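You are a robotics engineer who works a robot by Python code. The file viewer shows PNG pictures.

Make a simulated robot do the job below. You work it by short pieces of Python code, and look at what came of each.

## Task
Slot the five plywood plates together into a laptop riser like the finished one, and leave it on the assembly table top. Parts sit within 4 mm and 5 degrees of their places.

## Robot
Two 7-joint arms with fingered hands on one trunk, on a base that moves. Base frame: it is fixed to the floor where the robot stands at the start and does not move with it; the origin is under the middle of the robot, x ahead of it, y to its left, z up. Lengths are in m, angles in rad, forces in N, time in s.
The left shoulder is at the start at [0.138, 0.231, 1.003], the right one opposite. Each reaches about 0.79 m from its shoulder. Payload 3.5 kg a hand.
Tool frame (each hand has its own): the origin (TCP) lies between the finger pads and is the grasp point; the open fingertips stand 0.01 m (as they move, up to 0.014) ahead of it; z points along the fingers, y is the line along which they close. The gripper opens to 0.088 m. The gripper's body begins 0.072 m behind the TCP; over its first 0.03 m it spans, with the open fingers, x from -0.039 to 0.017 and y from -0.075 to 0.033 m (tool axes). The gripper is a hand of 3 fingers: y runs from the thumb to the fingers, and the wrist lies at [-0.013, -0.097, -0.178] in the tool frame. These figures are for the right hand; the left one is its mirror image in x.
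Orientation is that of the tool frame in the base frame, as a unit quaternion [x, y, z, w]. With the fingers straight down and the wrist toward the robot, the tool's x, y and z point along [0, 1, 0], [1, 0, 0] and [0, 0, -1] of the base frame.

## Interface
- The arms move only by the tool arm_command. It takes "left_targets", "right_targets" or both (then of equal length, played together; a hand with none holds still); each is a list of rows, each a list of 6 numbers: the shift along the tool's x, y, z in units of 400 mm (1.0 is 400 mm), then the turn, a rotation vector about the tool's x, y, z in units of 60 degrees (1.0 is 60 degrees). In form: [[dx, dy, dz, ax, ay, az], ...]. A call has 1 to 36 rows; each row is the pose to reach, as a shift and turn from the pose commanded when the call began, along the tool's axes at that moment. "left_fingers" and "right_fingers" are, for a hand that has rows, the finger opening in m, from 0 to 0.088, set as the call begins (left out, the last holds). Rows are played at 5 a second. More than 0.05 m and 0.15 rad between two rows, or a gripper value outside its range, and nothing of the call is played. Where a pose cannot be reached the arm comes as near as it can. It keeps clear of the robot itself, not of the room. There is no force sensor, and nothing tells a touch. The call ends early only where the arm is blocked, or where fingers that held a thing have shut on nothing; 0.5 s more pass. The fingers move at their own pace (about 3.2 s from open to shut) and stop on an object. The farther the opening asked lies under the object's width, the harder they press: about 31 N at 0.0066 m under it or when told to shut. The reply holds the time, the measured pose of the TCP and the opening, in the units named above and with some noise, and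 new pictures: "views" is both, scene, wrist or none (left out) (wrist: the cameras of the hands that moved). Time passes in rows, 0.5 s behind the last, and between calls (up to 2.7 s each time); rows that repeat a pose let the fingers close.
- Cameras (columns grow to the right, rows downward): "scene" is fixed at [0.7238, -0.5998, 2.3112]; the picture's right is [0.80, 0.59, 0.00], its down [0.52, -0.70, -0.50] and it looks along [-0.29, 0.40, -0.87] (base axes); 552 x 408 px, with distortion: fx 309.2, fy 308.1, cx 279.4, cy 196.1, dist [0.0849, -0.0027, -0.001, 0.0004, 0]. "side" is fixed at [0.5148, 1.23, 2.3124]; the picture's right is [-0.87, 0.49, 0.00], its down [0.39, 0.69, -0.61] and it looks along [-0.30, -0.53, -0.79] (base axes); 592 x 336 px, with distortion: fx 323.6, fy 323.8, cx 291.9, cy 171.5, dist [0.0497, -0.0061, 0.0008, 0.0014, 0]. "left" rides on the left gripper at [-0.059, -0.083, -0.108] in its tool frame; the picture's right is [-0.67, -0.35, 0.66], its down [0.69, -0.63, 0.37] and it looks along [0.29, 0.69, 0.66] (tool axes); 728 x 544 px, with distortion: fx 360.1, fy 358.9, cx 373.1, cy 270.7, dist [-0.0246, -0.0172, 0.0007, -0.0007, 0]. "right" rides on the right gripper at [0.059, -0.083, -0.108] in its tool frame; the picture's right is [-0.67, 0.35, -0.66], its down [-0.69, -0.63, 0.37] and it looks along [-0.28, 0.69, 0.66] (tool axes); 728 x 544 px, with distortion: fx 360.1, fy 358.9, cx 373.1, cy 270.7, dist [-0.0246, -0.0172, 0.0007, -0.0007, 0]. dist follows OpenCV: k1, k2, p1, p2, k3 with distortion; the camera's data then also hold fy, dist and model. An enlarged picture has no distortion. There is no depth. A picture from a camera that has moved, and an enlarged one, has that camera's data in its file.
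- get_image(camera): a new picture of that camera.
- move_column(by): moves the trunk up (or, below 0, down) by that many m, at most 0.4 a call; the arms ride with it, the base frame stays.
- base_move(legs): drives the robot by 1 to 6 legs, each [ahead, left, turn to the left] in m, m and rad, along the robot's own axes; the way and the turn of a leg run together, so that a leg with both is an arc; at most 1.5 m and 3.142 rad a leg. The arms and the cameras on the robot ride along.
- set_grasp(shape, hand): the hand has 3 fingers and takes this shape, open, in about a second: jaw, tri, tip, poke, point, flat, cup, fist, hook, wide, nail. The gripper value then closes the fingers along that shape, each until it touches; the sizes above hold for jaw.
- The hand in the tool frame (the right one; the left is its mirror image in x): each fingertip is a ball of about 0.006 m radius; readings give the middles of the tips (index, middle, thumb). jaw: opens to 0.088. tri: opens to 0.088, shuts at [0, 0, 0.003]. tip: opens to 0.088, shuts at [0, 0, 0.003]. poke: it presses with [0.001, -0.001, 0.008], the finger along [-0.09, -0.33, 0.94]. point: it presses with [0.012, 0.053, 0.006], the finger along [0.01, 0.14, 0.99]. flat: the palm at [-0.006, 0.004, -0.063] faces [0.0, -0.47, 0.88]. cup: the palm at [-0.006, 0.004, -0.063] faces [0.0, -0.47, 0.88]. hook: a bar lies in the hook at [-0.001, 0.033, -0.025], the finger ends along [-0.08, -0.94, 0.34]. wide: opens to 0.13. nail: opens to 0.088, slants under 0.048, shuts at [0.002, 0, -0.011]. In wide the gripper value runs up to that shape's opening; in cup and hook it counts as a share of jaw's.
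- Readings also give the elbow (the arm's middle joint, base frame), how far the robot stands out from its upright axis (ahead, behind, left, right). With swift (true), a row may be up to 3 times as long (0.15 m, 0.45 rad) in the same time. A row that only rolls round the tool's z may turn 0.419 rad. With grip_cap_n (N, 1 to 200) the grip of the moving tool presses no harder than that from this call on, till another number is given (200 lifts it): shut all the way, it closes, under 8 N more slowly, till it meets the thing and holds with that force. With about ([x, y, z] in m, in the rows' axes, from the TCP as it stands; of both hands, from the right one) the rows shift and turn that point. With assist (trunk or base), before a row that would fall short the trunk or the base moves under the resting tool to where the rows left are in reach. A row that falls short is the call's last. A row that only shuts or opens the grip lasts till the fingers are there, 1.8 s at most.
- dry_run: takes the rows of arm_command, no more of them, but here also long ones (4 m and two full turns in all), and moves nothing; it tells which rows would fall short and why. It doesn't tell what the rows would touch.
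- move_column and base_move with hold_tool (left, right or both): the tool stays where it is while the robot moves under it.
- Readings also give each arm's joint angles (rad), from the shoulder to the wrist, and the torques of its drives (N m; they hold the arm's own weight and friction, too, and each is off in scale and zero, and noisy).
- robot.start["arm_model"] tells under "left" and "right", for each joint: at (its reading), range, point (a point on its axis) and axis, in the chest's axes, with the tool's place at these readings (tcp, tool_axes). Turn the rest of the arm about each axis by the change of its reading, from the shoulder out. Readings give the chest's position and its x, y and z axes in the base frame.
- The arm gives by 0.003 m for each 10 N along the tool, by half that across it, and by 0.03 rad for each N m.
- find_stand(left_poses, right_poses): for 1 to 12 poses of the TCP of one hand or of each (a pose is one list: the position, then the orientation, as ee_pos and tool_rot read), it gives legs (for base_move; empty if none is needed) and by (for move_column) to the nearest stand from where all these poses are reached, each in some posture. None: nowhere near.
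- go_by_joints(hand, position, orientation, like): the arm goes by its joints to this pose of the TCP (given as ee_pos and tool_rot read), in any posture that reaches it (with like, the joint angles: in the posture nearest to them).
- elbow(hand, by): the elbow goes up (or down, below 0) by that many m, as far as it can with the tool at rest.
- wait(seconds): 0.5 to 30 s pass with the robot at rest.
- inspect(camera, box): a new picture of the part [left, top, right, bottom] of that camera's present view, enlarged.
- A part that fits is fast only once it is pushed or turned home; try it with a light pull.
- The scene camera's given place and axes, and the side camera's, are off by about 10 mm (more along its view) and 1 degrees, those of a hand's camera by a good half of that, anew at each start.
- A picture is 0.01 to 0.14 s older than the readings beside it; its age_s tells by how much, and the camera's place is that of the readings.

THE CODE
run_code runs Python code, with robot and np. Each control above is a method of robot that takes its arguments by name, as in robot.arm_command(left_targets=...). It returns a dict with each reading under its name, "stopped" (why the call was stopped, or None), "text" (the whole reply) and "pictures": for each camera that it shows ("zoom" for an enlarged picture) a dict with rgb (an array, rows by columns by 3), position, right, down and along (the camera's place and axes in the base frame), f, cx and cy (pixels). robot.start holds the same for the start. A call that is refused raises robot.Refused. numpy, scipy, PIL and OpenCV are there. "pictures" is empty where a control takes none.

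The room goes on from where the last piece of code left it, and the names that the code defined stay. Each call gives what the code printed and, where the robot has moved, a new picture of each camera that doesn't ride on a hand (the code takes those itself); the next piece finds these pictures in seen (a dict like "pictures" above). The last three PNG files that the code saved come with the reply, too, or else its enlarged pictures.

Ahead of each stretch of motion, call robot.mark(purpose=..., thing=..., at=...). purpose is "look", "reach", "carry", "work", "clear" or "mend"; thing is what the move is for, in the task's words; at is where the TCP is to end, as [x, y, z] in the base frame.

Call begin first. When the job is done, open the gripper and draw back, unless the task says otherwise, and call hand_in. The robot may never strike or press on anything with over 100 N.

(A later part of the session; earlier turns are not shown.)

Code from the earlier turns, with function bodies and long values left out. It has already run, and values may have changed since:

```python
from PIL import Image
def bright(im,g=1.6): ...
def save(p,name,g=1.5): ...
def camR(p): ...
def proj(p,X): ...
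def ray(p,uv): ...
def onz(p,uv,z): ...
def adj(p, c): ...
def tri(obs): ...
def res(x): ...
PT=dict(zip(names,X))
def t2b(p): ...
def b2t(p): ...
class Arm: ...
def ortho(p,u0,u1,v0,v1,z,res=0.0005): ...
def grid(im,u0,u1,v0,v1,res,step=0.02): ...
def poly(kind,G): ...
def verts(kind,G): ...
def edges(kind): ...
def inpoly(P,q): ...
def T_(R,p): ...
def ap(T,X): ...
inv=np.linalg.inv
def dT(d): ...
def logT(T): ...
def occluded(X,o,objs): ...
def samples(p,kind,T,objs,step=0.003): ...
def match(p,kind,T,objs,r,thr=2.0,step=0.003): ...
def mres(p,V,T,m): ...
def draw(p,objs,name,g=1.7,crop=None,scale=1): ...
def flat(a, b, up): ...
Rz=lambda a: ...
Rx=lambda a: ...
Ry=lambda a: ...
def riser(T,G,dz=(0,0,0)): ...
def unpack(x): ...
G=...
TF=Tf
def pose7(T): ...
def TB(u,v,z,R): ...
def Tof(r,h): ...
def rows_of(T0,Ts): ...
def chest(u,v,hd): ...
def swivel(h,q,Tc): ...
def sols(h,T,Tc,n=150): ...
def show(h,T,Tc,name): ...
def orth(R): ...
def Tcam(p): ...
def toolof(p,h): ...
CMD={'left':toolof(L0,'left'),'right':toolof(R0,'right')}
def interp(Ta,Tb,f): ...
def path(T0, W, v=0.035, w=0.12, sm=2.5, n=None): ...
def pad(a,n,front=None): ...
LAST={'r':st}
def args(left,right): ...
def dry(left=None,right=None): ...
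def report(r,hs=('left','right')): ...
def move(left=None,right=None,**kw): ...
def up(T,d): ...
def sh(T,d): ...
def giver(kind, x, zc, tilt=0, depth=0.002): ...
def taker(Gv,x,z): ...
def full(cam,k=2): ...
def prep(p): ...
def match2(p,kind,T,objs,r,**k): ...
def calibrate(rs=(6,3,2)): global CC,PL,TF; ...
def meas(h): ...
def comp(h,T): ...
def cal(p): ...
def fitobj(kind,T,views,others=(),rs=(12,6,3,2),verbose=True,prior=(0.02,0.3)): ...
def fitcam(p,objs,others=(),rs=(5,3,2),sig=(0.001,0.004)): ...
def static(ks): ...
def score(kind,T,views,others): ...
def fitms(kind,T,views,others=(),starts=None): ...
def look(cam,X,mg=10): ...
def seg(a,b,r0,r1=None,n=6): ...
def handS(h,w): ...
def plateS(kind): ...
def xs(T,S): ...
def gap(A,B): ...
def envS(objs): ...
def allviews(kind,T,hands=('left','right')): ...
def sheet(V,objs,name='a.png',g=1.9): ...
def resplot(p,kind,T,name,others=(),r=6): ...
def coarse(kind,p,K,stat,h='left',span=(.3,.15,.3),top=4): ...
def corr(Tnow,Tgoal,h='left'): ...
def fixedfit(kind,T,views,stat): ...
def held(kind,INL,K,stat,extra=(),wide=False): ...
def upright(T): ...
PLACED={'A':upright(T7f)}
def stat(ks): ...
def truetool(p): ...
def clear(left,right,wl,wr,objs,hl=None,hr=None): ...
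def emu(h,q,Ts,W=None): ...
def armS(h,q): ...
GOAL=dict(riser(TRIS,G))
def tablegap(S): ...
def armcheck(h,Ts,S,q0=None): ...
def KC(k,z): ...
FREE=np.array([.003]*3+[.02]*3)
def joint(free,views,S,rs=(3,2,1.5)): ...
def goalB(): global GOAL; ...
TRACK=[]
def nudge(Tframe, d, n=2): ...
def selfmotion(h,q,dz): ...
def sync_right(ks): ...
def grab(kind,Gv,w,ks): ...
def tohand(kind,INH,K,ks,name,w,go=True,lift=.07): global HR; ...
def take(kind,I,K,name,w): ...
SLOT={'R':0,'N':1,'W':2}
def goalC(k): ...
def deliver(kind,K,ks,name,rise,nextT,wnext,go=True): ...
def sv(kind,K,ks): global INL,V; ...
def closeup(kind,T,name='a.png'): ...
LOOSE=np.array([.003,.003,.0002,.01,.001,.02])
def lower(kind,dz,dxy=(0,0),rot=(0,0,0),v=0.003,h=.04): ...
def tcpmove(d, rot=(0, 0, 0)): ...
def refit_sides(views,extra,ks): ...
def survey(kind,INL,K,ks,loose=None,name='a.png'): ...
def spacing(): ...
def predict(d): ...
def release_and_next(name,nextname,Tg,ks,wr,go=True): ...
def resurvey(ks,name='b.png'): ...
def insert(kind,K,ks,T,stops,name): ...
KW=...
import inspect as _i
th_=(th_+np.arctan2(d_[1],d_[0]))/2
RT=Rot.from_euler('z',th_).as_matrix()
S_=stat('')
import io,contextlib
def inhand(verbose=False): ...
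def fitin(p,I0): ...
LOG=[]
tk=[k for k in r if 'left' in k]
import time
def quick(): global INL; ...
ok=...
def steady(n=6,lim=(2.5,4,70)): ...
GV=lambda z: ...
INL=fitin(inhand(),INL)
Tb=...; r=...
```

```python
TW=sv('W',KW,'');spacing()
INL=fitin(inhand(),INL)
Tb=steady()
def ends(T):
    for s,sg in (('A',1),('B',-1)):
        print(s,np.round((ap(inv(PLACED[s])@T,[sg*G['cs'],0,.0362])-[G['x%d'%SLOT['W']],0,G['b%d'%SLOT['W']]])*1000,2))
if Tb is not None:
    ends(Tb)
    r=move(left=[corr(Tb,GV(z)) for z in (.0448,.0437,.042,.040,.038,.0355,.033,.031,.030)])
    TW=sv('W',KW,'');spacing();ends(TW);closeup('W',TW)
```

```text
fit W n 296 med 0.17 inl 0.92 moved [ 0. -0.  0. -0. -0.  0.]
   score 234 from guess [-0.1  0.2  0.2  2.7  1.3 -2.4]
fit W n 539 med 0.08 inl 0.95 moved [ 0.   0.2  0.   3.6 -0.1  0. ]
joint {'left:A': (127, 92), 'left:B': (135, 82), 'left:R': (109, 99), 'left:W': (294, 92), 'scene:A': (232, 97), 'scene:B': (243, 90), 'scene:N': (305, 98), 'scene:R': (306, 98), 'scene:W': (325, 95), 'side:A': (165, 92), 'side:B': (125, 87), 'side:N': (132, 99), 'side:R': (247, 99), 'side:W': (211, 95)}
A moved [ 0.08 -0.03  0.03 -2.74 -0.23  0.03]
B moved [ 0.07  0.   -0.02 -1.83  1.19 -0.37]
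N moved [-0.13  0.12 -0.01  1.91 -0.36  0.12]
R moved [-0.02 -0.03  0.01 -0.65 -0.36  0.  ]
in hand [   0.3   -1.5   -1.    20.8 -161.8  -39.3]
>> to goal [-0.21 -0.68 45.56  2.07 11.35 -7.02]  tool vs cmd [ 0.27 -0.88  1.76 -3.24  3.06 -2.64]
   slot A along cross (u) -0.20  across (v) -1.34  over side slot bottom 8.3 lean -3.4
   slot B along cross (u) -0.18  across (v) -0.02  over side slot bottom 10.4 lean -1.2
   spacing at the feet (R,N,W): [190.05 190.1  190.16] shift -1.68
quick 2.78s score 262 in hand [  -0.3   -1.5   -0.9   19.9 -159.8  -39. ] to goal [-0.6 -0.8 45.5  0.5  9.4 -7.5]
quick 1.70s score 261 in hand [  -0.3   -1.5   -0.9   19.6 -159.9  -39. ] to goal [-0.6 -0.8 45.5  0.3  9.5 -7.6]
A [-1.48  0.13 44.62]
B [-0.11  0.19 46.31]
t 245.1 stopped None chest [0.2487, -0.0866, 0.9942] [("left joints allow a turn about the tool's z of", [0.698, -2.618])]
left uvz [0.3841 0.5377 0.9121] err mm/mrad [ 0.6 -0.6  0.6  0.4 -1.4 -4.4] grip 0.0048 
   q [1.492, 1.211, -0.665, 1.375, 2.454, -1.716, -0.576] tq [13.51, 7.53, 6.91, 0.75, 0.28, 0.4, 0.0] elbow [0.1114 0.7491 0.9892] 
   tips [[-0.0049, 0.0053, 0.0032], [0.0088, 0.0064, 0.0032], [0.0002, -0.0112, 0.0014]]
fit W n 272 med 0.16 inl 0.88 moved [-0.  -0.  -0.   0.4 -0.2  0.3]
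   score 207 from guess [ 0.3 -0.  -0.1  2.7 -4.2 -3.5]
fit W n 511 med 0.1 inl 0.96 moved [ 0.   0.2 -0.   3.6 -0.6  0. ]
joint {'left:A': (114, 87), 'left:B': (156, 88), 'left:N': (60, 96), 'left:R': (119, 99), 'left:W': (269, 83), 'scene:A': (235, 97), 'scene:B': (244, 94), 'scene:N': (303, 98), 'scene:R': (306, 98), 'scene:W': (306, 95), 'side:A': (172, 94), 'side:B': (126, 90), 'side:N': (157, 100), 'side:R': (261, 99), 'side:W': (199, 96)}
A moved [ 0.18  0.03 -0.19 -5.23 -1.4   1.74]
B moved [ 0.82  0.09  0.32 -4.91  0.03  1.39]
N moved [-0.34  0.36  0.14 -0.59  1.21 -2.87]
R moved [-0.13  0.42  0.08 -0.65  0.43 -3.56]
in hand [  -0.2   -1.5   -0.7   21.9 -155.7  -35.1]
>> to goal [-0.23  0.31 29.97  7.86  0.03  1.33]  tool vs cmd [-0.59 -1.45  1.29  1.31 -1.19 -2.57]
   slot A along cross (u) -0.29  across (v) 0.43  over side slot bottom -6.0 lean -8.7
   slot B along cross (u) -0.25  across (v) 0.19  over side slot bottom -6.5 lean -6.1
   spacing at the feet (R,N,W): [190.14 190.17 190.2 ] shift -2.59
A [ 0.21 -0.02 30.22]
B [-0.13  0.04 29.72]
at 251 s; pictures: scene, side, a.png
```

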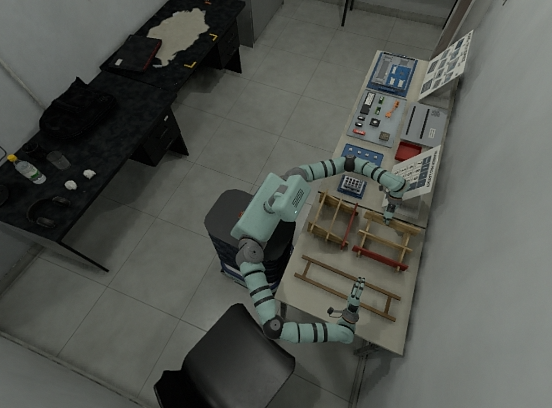

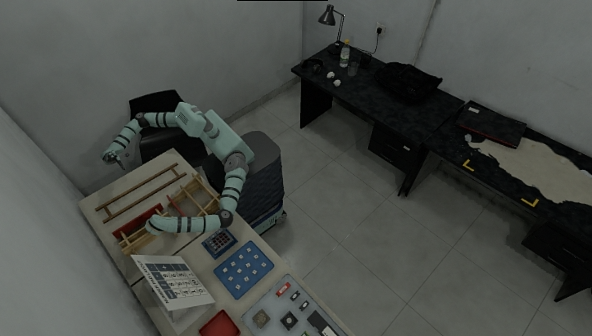

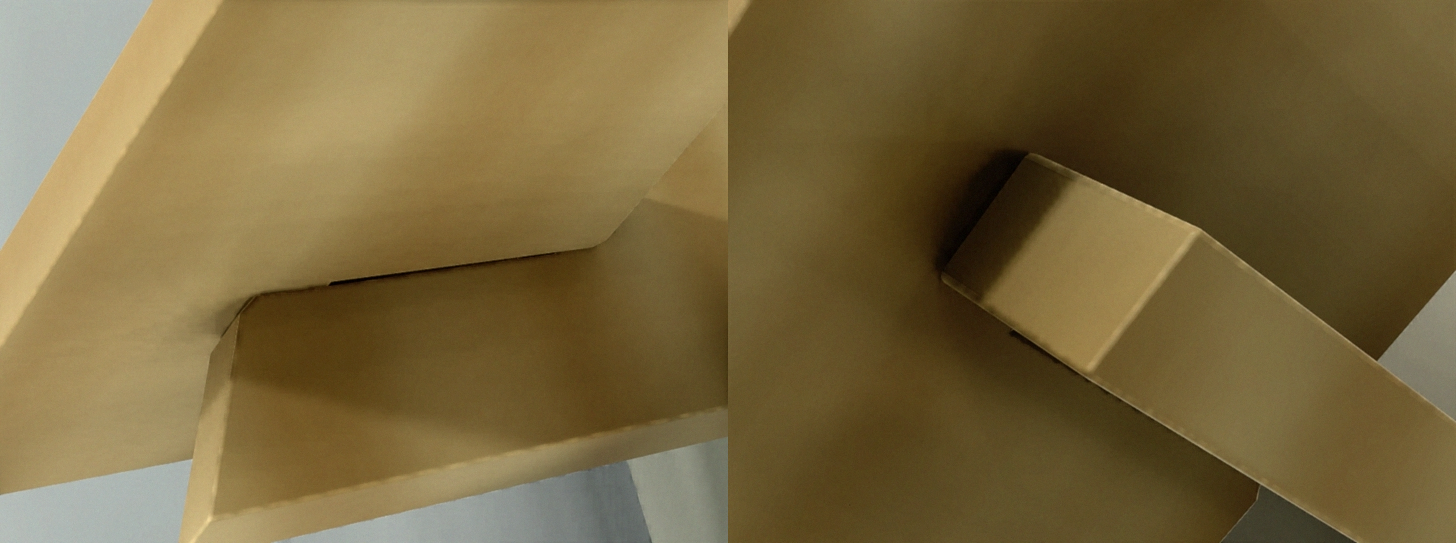

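```python
r=lower('W',.0318,(.6,-.2),(-4,0,0),v=.0035,h=.05)
TW=sv('W',KW,'');spacing();ends(TW);closeup('W',TW)
```

```text
t 255.6 stopped None chest [0.2482, -0.087, 0.9944] [("left joints allow a turn about the tool's z of", [0.873, -2.618])]
left uvz [0.3842 0.538  0.8811] err mm/mrad [ 0.3 -1.  -0.4  4.7 -1.8 -3.7] grip 0.0043 
   q [1.419, 1.196, -0.651, 1.396, 2.402, -1.655, -0.625] tq [12.11, 6.7, 5.27, 0.3, -0.04, -0.09, -0.03] elbow [0.1049 0.755  0.9749] 
   tips [[-0.0065, 0.0065, 0.0026], [0.0088, 0.0064, 0.0032], [0.0003, -0.0105, 0.0015]]
fit W n 245 med 0.08 inl 0.92 moved [ 0.   0.   0.  -0.1 -0.2  0.2]
   score 202 from guess [  0.2   0.5   1.2 -18.7   1.    1. ]
fit W n 499 med 0.1 inl 0.97 moved [ 0.1  0.  -0.1  0.  -0.9 -0.4]
joint {'left:A': (135, 91), 'left:B': (204, 82), 'left:N': (84, 92), 'left:R': (106, 99), 'left:W': (229, 93), 'scene:A': (247, 98), 'scene:B': (230, 93), 'scene:N': (308, 98), 'scene:R': (308, 98), 'scene:W': (303, 97), 'side:A': (184, 96), 'side:B': (134, 91), 'side:N': (229, 98), 'side:R': (296, 100), 'side:W': (189, 98)}
A moved [-0.1  -0.03  0.03  6.08 -0.01 -0.79]
B moved [ 0.63 -0.08  0.36  5.54 -0.19 -0.5 ]
N moved [ 0.41 -0.17 -0.05 -3.75 -0.7   0.15]
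R moved [ 0.09 -0.06 -0.06 -0.59 -0.01  0.72]
in hand [   0.3   -2.8   -1.9    3.5 -156.4  -38.8]
>> to goal [-0.13 -0.58 -0.31 -2.68  0.72  5.74]  tool vs cmd [-0.01 -0.99  0.07  4.77 -0.49 -1.98]
   slot A along cross (u) -0.25  across (v) -0.10  over side slot bottom -36.1 lean -2.6
   slot B along cross (u) -0.14  across (v) -1.09  over side slot bottom -36.9 lean -0.6
   spacing at the feet (R,N,W): [190.07 190.12 190.17] shift -3.22
A [0.06 0.13 0.05]
B [-1.03  0.09 -0.66]
at 262 s; pictures: scene, side, a.png
```

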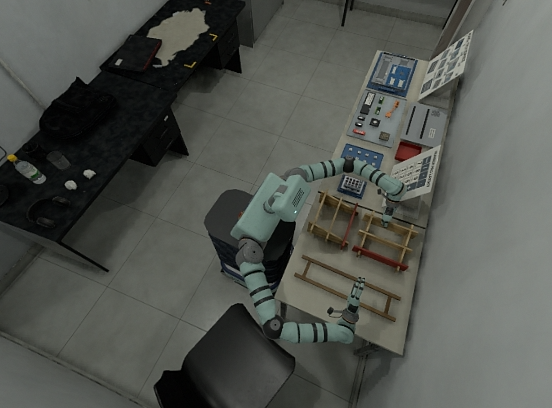

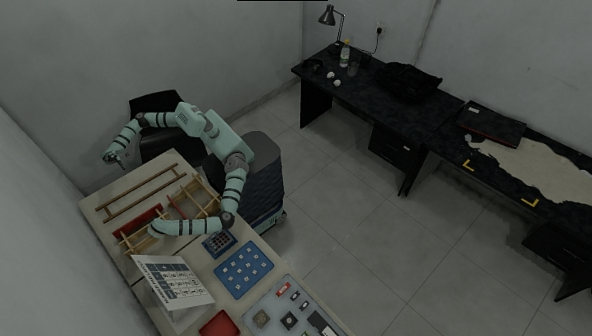

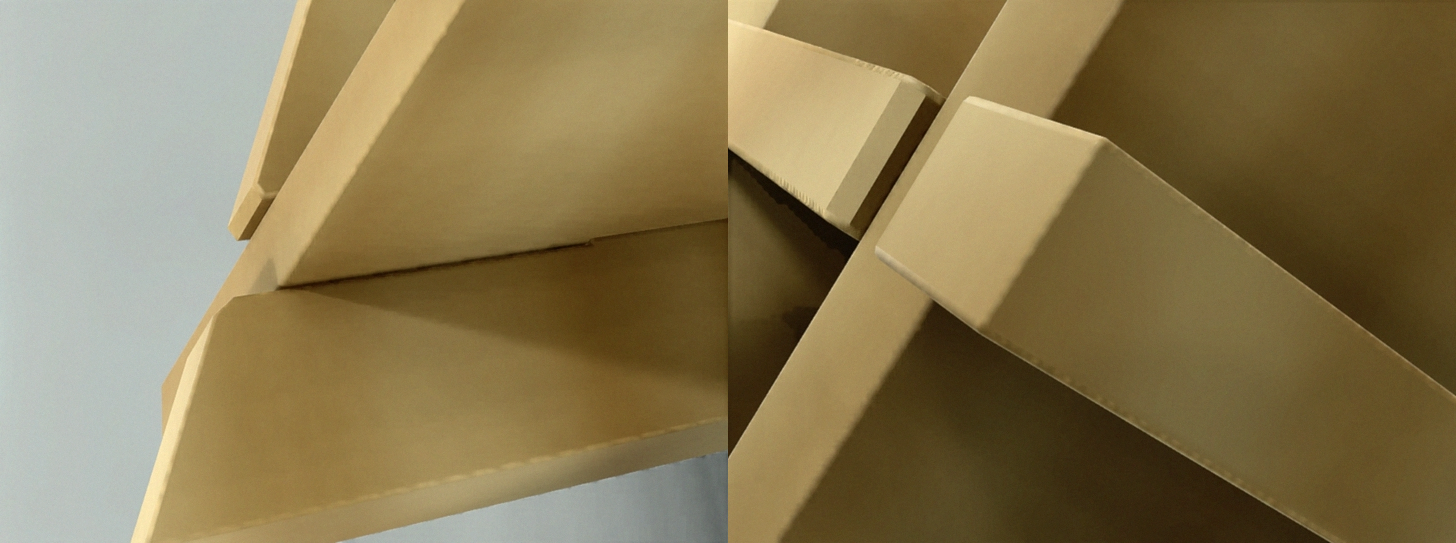

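```python
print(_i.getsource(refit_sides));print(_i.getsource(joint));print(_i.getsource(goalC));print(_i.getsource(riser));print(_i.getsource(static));print(LOOSE,FREE)
PLACED['W']=TW
resurvey('')
def table():
    for k,T in PLACED.items():
        print(k,np.round(b2t(T[:3,3])*1000,2),'yaw',round(1000*(np.arctan2(T[1,0],T[0,0])-th_-(np.pi/2 if k in 'AB' else 0)),1),'tilt',np.round(T[2,:2]*1000,1))
table()
```

```text
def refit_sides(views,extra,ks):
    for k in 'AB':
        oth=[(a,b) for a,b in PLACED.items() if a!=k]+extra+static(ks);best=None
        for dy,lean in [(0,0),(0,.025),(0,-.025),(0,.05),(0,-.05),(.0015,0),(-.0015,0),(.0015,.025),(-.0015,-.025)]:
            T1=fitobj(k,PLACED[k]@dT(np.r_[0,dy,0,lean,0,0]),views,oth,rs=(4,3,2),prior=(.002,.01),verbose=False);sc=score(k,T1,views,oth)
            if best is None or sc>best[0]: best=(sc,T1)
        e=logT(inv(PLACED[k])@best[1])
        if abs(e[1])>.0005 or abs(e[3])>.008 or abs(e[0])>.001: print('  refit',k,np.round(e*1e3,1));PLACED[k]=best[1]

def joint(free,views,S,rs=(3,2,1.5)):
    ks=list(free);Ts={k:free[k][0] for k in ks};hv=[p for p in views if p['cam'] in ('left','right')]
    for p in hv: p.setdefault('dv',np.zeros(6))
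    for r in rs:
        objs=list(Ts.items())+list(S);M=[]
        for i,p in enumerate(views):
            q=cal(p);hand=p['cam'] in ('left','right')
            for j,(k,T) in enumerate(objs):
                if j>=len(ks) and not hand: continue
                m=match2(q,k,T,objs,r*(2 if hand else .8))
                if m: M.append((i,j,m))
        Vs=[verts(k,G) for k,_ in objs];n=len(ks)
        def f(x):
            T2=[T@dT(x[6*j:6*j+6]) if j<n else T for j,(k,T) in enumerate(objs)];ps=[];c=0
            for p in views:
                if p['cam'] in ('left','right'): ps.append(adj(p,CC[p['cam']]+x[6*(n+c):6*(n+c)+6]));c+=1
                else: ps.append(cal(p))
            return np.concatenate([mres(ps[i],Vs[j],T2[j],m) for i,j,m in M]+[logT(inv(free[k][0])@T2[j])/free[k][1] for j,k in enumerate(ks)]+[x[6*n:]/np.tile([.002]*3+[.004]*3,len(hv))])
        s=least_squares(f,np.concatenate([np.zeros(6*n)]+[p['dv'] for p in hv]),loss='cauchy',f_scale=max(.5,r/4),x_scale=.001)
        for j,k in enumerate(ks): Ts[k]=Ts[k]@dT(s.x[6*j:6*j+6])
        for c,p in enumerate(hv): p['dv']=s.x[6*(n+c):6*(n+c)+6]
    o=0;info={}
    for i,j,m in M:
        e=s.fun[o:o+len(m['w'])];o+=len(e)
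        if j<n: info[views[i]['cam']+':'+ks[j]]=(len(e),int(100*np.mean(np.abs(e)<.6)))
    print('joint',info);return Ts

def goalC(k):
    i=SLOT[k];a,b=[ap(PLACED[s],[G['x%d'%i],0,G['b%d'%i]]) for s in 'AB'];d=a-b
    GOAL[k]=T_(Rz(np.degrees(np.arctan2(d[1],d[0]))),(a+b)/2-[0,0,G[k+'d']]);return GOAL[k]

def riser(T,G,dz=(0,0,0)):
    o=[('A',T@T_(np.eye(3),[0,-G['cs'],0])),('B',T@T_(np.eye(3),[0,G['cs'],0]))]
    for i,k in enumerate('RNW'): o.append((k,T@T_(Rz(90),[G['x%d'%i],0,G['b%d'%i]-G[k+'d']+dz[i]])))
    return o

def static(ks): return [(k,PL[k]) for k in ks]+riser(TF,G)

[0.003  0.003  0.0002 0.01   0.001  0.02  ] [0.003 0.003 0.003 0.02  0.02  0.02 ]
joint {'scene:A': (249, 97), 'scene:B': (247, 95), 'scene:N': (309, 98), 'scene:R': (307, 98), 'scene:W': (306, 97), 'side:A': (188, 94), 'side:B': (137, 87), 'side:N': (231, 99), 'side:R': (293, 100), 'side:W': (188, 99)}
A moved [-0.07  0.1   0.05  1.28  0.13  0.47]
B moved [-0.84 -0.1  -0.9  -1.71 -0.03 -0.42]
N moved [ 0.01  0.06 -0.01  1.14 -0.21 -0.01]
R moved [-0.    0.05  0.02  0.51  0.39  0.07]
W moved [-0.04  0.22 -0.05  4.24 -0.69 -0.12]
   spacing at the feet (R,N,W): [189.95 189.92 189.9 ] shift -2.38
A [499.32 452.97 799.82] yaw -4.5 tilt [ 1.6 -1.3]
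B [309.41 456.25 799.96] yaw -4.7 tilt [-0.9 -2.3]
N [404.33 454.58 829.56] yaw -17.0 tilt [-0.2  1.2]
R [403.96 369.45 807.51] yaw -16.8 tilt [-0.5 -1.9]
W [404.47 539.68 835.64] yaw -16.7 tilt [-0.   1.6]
at 264 s; pictures: b.png
```

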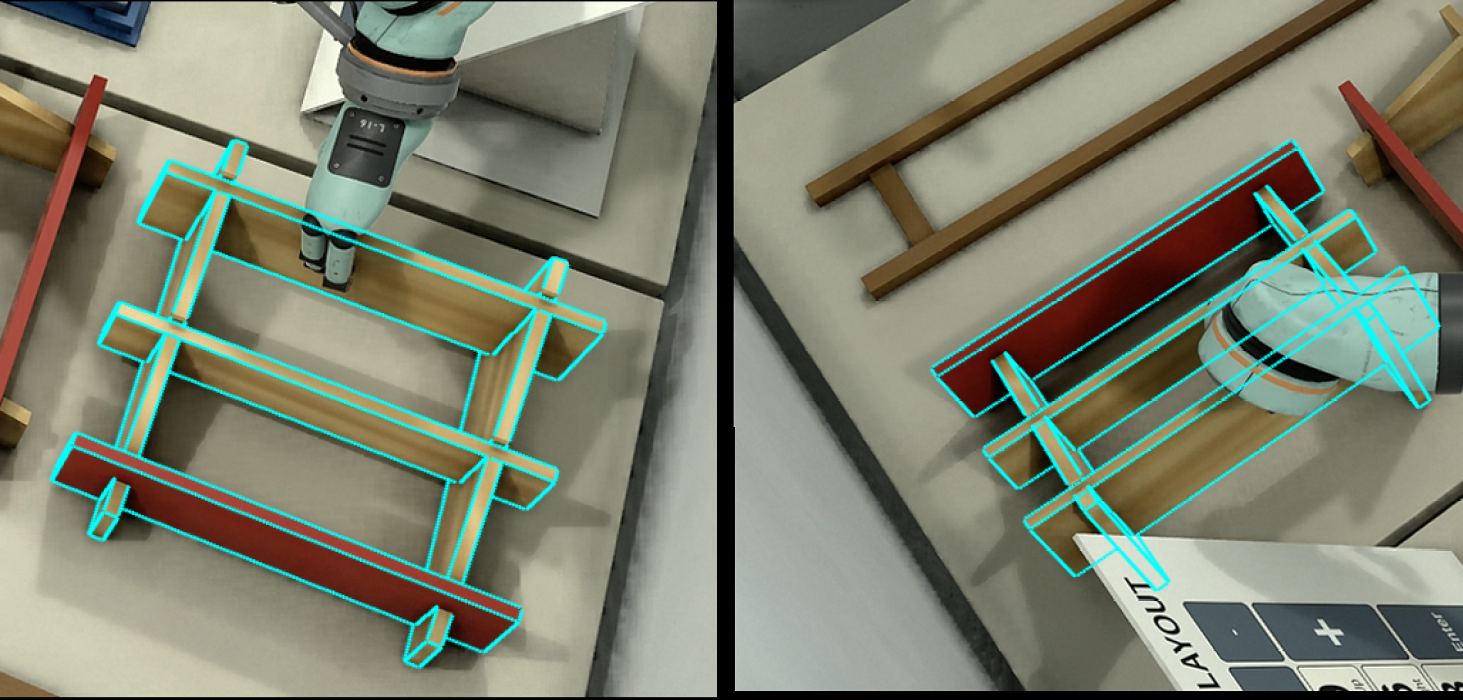

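```python
tg=tcpmove([2.8,0,1.0])
robot.mark(purpose='work',thing='wide cross plate',at=list(map(float,tg[:3,3])))
c_=CMD['left'];r=move(left=[interp(c_,tg,s) for s in (.3,.7,1)])
resurvey('');table()
```

```text
t 265.3 stopped None chest [0.2481, -0.0867, 0.9943] [("left joints allow a turn about the tool's z of", [0.873, -2.618])]
left uvz [0.3857 0.5375 0.8809] err mm/mrad [-1.3 -0.4  0.6  3.9 -3.1 -2.4] grip 0.0048 
   q [1.428, 1.187, -0.654, 1.381, 2.4, -1.662, -0.627] tq [12.3, 7.08, 5.86, 0.87, 0.02, 0.34, 0.03] elbow [0.1096 0.7518 0.9758] 
   tips [[-0.0049, 0.0057, 0.0042], [0.0088, 0.0064, 0.0032], [0.0003, -0.0105, 0.0015]]
  refit A [ -0.3  -0.9   0.1   3.7   2.7 -12.6]
  refit B [ -0.4  -1.   -0.    1.7  -1.2 -12.8]
joint {'scene:A': (249, 98), 'scene:B': (252, 94), 'scene:N': (308, 98), 'scene:R': (307, 98), 'scene:W': (304, 97), 'side:A': (186, 96), 'side:B': (135, 89), 'side:N': (232, 99), 'side:R': (293, 100), 'side:W': (188, 96)}
A moved [ -0.3   -0.88   0.15   3.77   2.71 -12.6 ]
B moved [ -0.37  -1.01  -0.03   1.7   -1.27 -12.72]
N moved [ 1.05 -0.2   0.01  0.32 -0.03  1.61]
R moved [-0.08 -0.22 -0.   -0.08 -0.03  1.53]
W moved [ 2.36 -0.38  0.03 -0.01  0.28  1.96]
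   spacing at the feet (R,N,W): [189.84 189.81 189.78] shift 0.1
A [500.2  452.67 799.97] yaw -17.1 tilt [-1.1  2.5]
B [310.42 455.88 799.92] yaw -17.5 tilt [ 0.4 -0.6]
N [405.37 454.36 829.57] yaw -15.4 tilt [-0.2  1.5]
R [403.88 369.24 807.5 ] yaw -15.3 tilt [-0.5 -2. ]
W [406.82 539.27 835.68] yaw -14.7 tilt [-0.3  1.6]
at 266 s; pictures: scene, side, b.png
```

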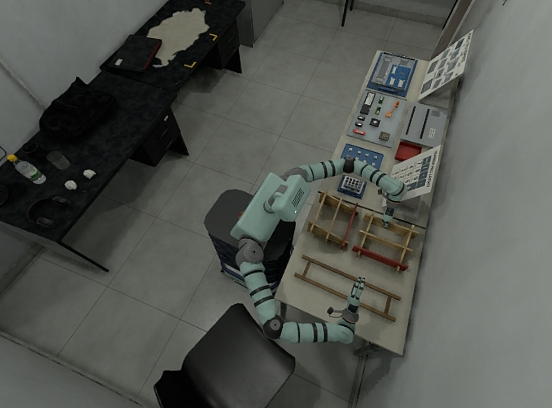

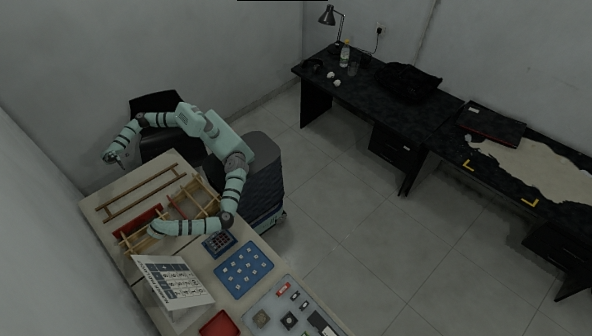

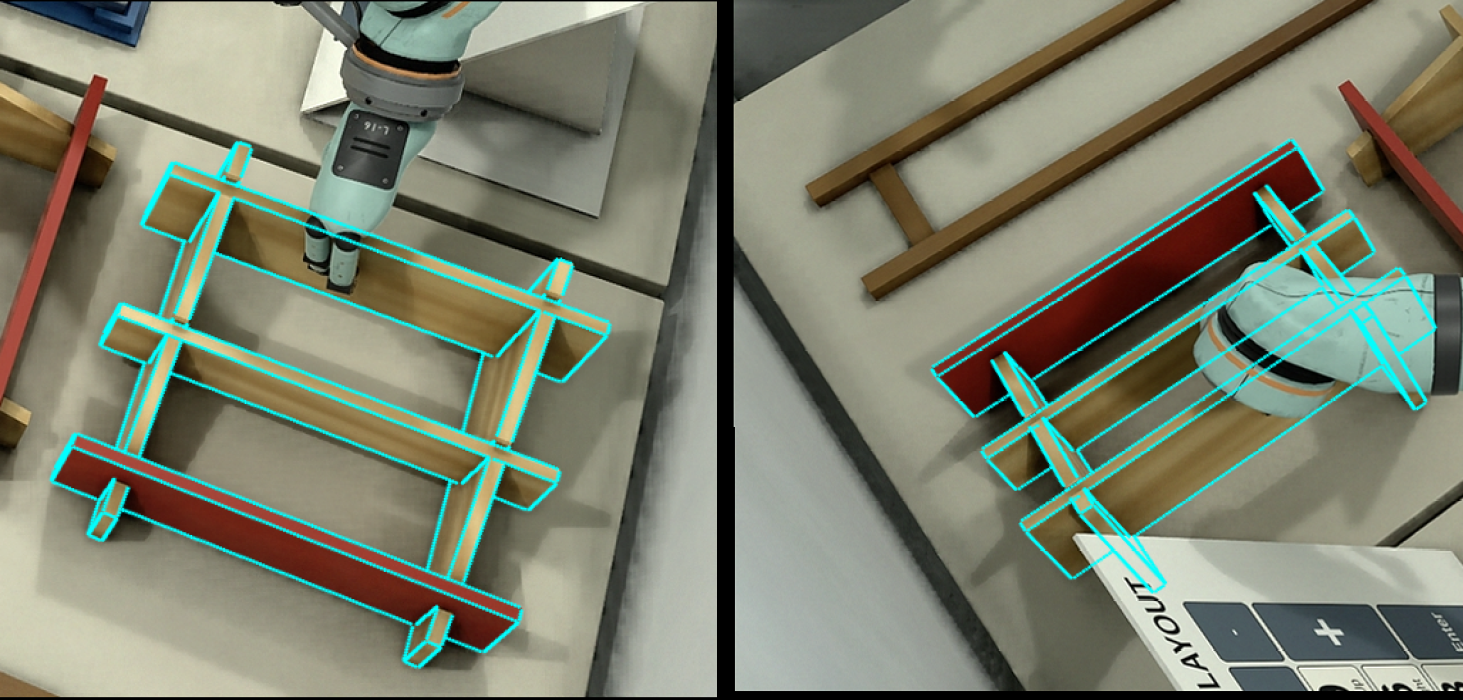

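```python
c_=CMD['left']
endL=up(c_,.18);endL[:3,3]+=RT@np.array([-.10,.01,0])
pl=path(c_,[(up(c_,.07),.018),endL],v=.03)
o=clear(pl,None,.045,.088,stat(''));armcheck('left',pl,stat(''))
if dry(pl) and o[2].min()>=3:
    robot.mark(purpose='clear',thing='wide cross plate',at=list(map(float,endL[:3,3])))
    r=move(left=[c_],left_fingers=0.045)
    if r['left_grip_width']>.03: r=move(left=pl)
    resurvey('');table()
```

```text
hand-hand [343, 341, 338, 336, 334, 333, 334, 337, 336, 337, 338, 339]
L-R with loads [343, 341, 338, 336, 334, 333, 334, 337, 336, 337, 338, 339]
L-env [11, 12, 14, 20, 33, 49, 67, 77, 93, 113, 126, 130]
R-env [235, 235, 235, 235, 235, 235, 235, 235, 235, 235, 235, 235]
left arm gaps [45, 46, 47, 49, 51, 56, 62, 68, 74, 78, 81, 82] end q [ 1.77  1.44 -0.67  1.53  2.81 -1.96 -0.23] elbow [0.0708 0.7799 1.0687]
DRY 12 0 every row is in reach
t 269.9 stopped None chest [0.2485, -0.0867, 0.9943] [("left joints allow a turn about the tool's z of", [0.873, -2.618])]
left uvz [0.386  0.5374 0.8804] err mm/mrad [-1.  -0.3  1.1  4.  -2.7 -2.9] grip 0.044 
   q [1.426, 1.187, -0.654, 1.382, 2.398, -1.66, -0.627] tq [13.38, 7.22, 6.4, 0.72, 0.18, 0.28, 0.0] elbow [0.1096 0.7518 0.9758] 
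   tips [[-0.0054, 0.0283, 0.0032], [0.0084, 0.0288, 0.0028], [0.0004, -0.029, 0.0028]]
t 273.4 stopped None chest [0.2481, -0.0867, 0.9943] [("left joints allow a turn about the tool's z of", [0.0, -2.618])]
left uvz [0.2873 0.5477 1.0595] err mm/mrad [ 0.  -0.8  2.3  4.8  0.1 -2.3] grip 0.0442 
   q [1.758, 1.443, -0.654, 1.566, 2.789, -1.943, -0.209] tq [10.4, 3.86, 5.59, -0.9, 0.05, 0.36, -0.03] elbow [0.0689 0.7821 1.0699] 
   tips [[-0.0054, 0.0283, 0.0032], [0.0084, 0.0288, 0.0028], [0.0004, -0.029, 0.0028]]
joint {'scene:A': (250, 98), 'scene:B': (246, 95), 'scene:N': (308, 94), 'scene:R': (305, 98), 'scene:W': (322, 98), 'side:A': (186, 94), 'side:B': (258, 93), 'side:N': (286, 100), 'side:R': (292, 99), 'side:W': (313, 100)}
A moved [-0.01  0.   -0.   -1.8  -0.03 -0.05]
B moved [ 0.04  0.03 -0.03 -0.98  0.03  0.16]
N moved [-0.06 -0.03 -0.02 -1.1   0.04 -0.02]
R moved [-0.04 -0.01  0.01  0.16 -0.08  0.18]
W moved [-0.04 -0.06 -0.02 -2.73 -0.05 -0.24]
   spacing at the feet (R,N,W): [189.86 189.84 189.83] shift 0.02
A [500.2  452.66 799.97] yaw -17.1 tilt [-1.1  0.7]
B [310.39 455.92 799.9 ] yaw -17.3 tilt [ 0.4 -1.6]
N [405.31 454.33 829.55] yaw -15.4 tilt [-0.2  0.4]
R [403.83 369.22 807.51] yaw -15.1 tilt [-0.4 -1.8]
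W [406.77 539.2  835.65] yaw -14.9 tilt [-0.3 -1.2]
at 274 s; pictures: scene, side, b.png
```

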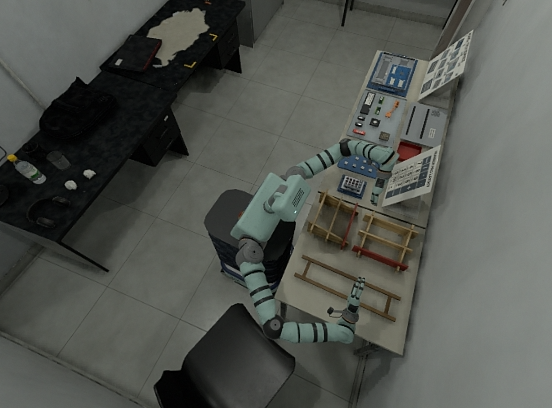

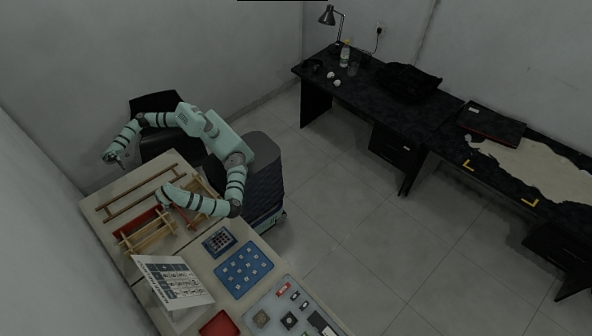

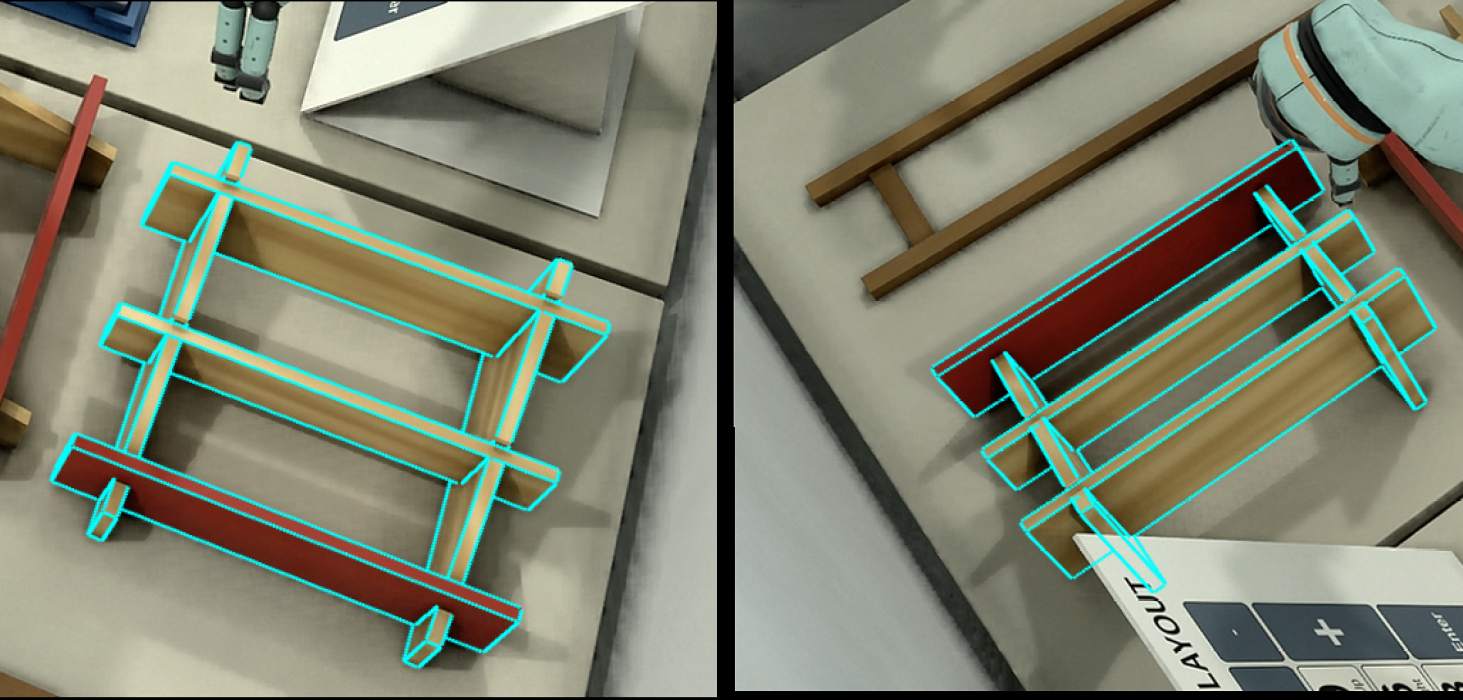

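```python
Tr=upright(PLACED['A'])@T_(np.eye(3),[0,G['cs'],0])
for k,Tn in riser(Tr,G):
    e=logT(inv(Tn)@PLACED[k]);print('built',k,'off %.2f mm  %.2f deg'%(1e3*np.linalg.norm(e[:3]),np.degrees(np.linalg.norm(e[3:]))))
XF=np.vstack([np.array([ap(T,v) for v in verts(k,G)]) for k,T in riser(TF,G)])
VF=[look('scene',XF,6),look('side',XF,6)]
TsF=joint({k:(T,LOOSE if k in 'AB' else FREE) for k,T in riser(TF,G)},VF,list(PLACED.items()))
for k,Tn in riser(TF,G):
    e=logT(inv(Tn)@TsF[k]);print('finished',k,'off %.2f mm  %.2f deg'%(1e3*np.linalg.norm(e[:3]),np.degrees(np.linalg.norm(e[3:]))))
z=robot.inspect(camera='scene',box=[292,178,432,282])['pictures']['zoom']['rgb']
z2=robot.inspect(camera='side',box=[95,165,255,262])['pictures']['zoom']['rgb']
a=Image.fromarray(bright(z,1.8)).resize((920,680));b=Image.fromarray(bright(z2,1.8)).resize((1120,680))
Image.fromarray(np.hstack([a,b])).save('a.png')
rows=[]
for cam,box in (('scene',(260,20,490,370)),('side',(60,130,330,336))):
    s0=robot.start['pictures'][cam]['rgb'];s1=robot.get_image(camera=cam)['pictures'][cam]['rgb']
    h=760;w=int(h*(box[2]-box[0])/(box[3]-box[1]))
    Image.fromarray(np.hstack([Image.fromarray(bright(s,1.8)).crop(box).resize((w,h),Image.LANCZOS) for s in (s0,s1)])).save('c_%s.png'%cam)
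```

```text
built A off 0.00 mm  0.07 deg
built B off 0.17 mm  0.09 deg
built R off 0.15 mm  179.88 deg
built N off 0.13 mm  179.90 deg
built W off 0.13 mm  179.87 deg
joint {'scene:A': (286, 95), 'scene:B': (296, 95), 'scene:R': (305, 97), 'scene:N': (315, 97), 'scene:W': (323, 98), 'side:A': (178, 94), 'side:B': (163, 89), 'side:R': (250, 98), 'side:N': (110, 95), 'side:W': (224, 98)}
finished A off 0.46 mm  0.02 deg
finished B off 0.57 mm  0.16 deg
finished R off 0.49 mm  0.13 deg
finished N off 0.22 mm  0.02 deg
finished W off 0.10 mm  0.08 deg
at 279 s; pictures: c_scene.png, c_side.png
```

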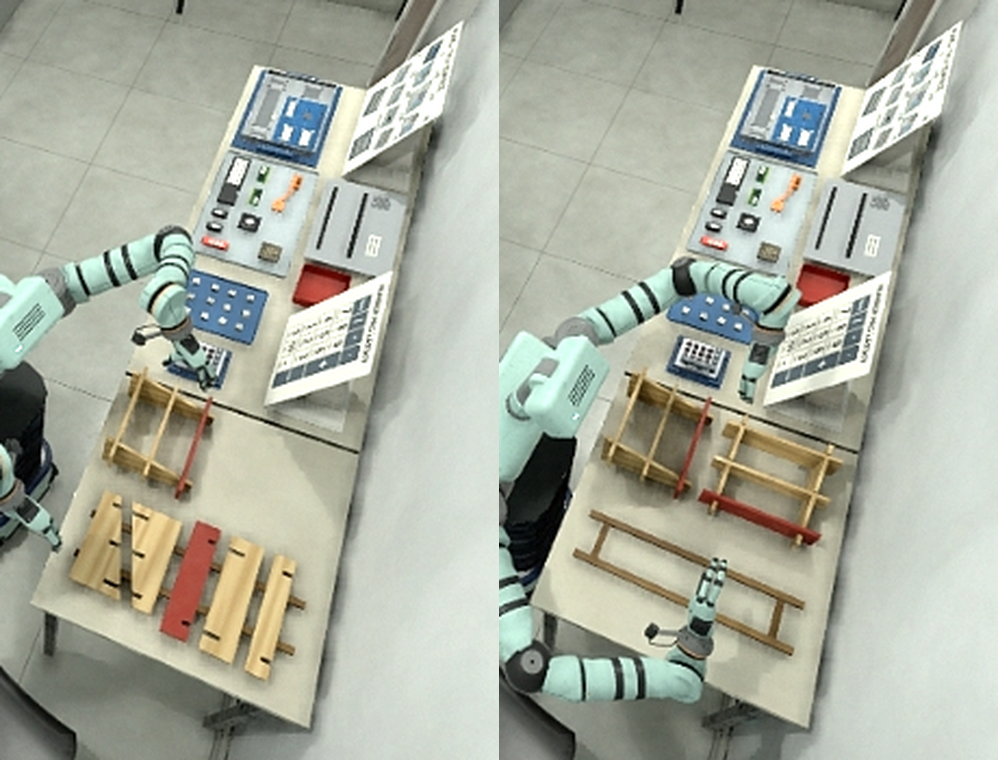

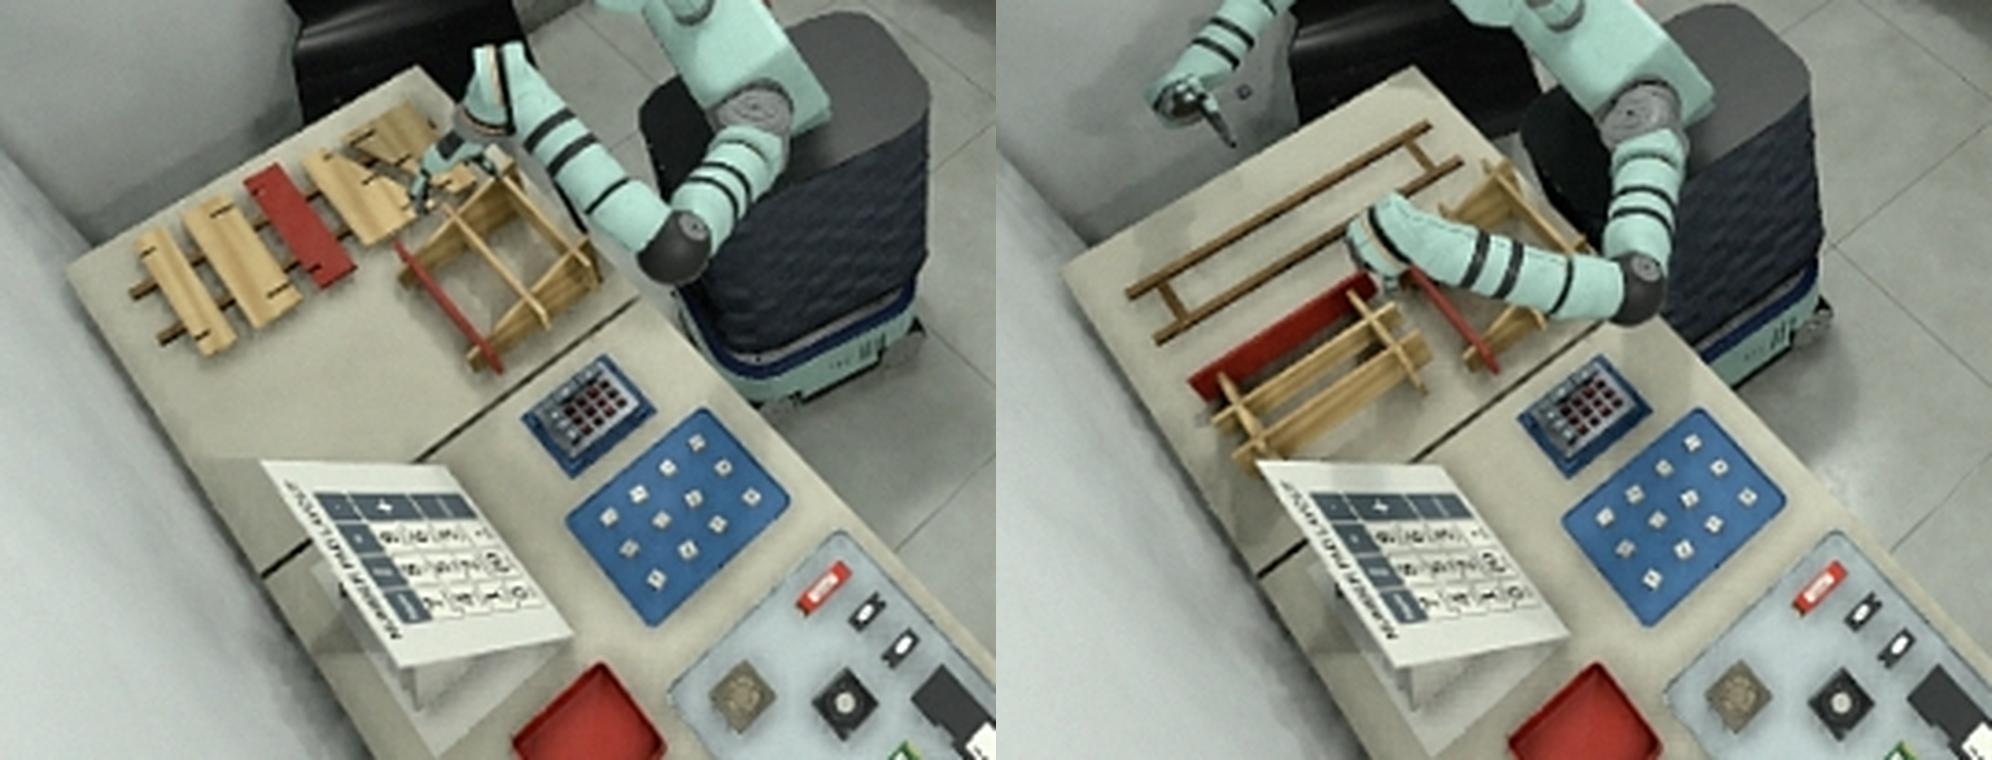

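```python
for k,Tn in riser(Tr,G):
    P0=np.array([ap(Tn,v) for v in verts(k,G)]);P1=np.array([ap(PLACED[k],v) for v in verts(k,G)])
    print(k,'worst corner %.2f mm'%(1e3*np.linalg.norm(P0[:,None]-P1[None],axis=2).min(1).max()))
X=np.vstack([[b2t(ap(T,v)) for v in verts(k,G)] for k,T in PLACED.items()]);print(X.min(0),X.max(0),{n:b2t(PT[n]) for n in ('Tmn','Tpn','Tpf','Tmf')})
Image.fromarray(np.hstack([a,b])).save('final.png')
```

```text
A worst corner 0.19 mm
B worst corner 0.18 mm
R worst corner 0.35 mm
N worst corner 0.30 mm
W worst corner 0.38 mm
[0.2739 0.3427 0.7998] [0.5367 0.5659 0.9197] {'Tmn': array([0.    , 0.    , 0.8009]), 'Tpn': array([0.0017, 0.6321, 0.8009]), 'Tpf': array([0.5927, 0.6308, 0.801 ]), 'Tmf': array([0.5936, 0.0021, 0.8009])}
at 279 s; pictures: none, as the robot has not moved
```

Request:
hand_in()

```text
Handed in.
```

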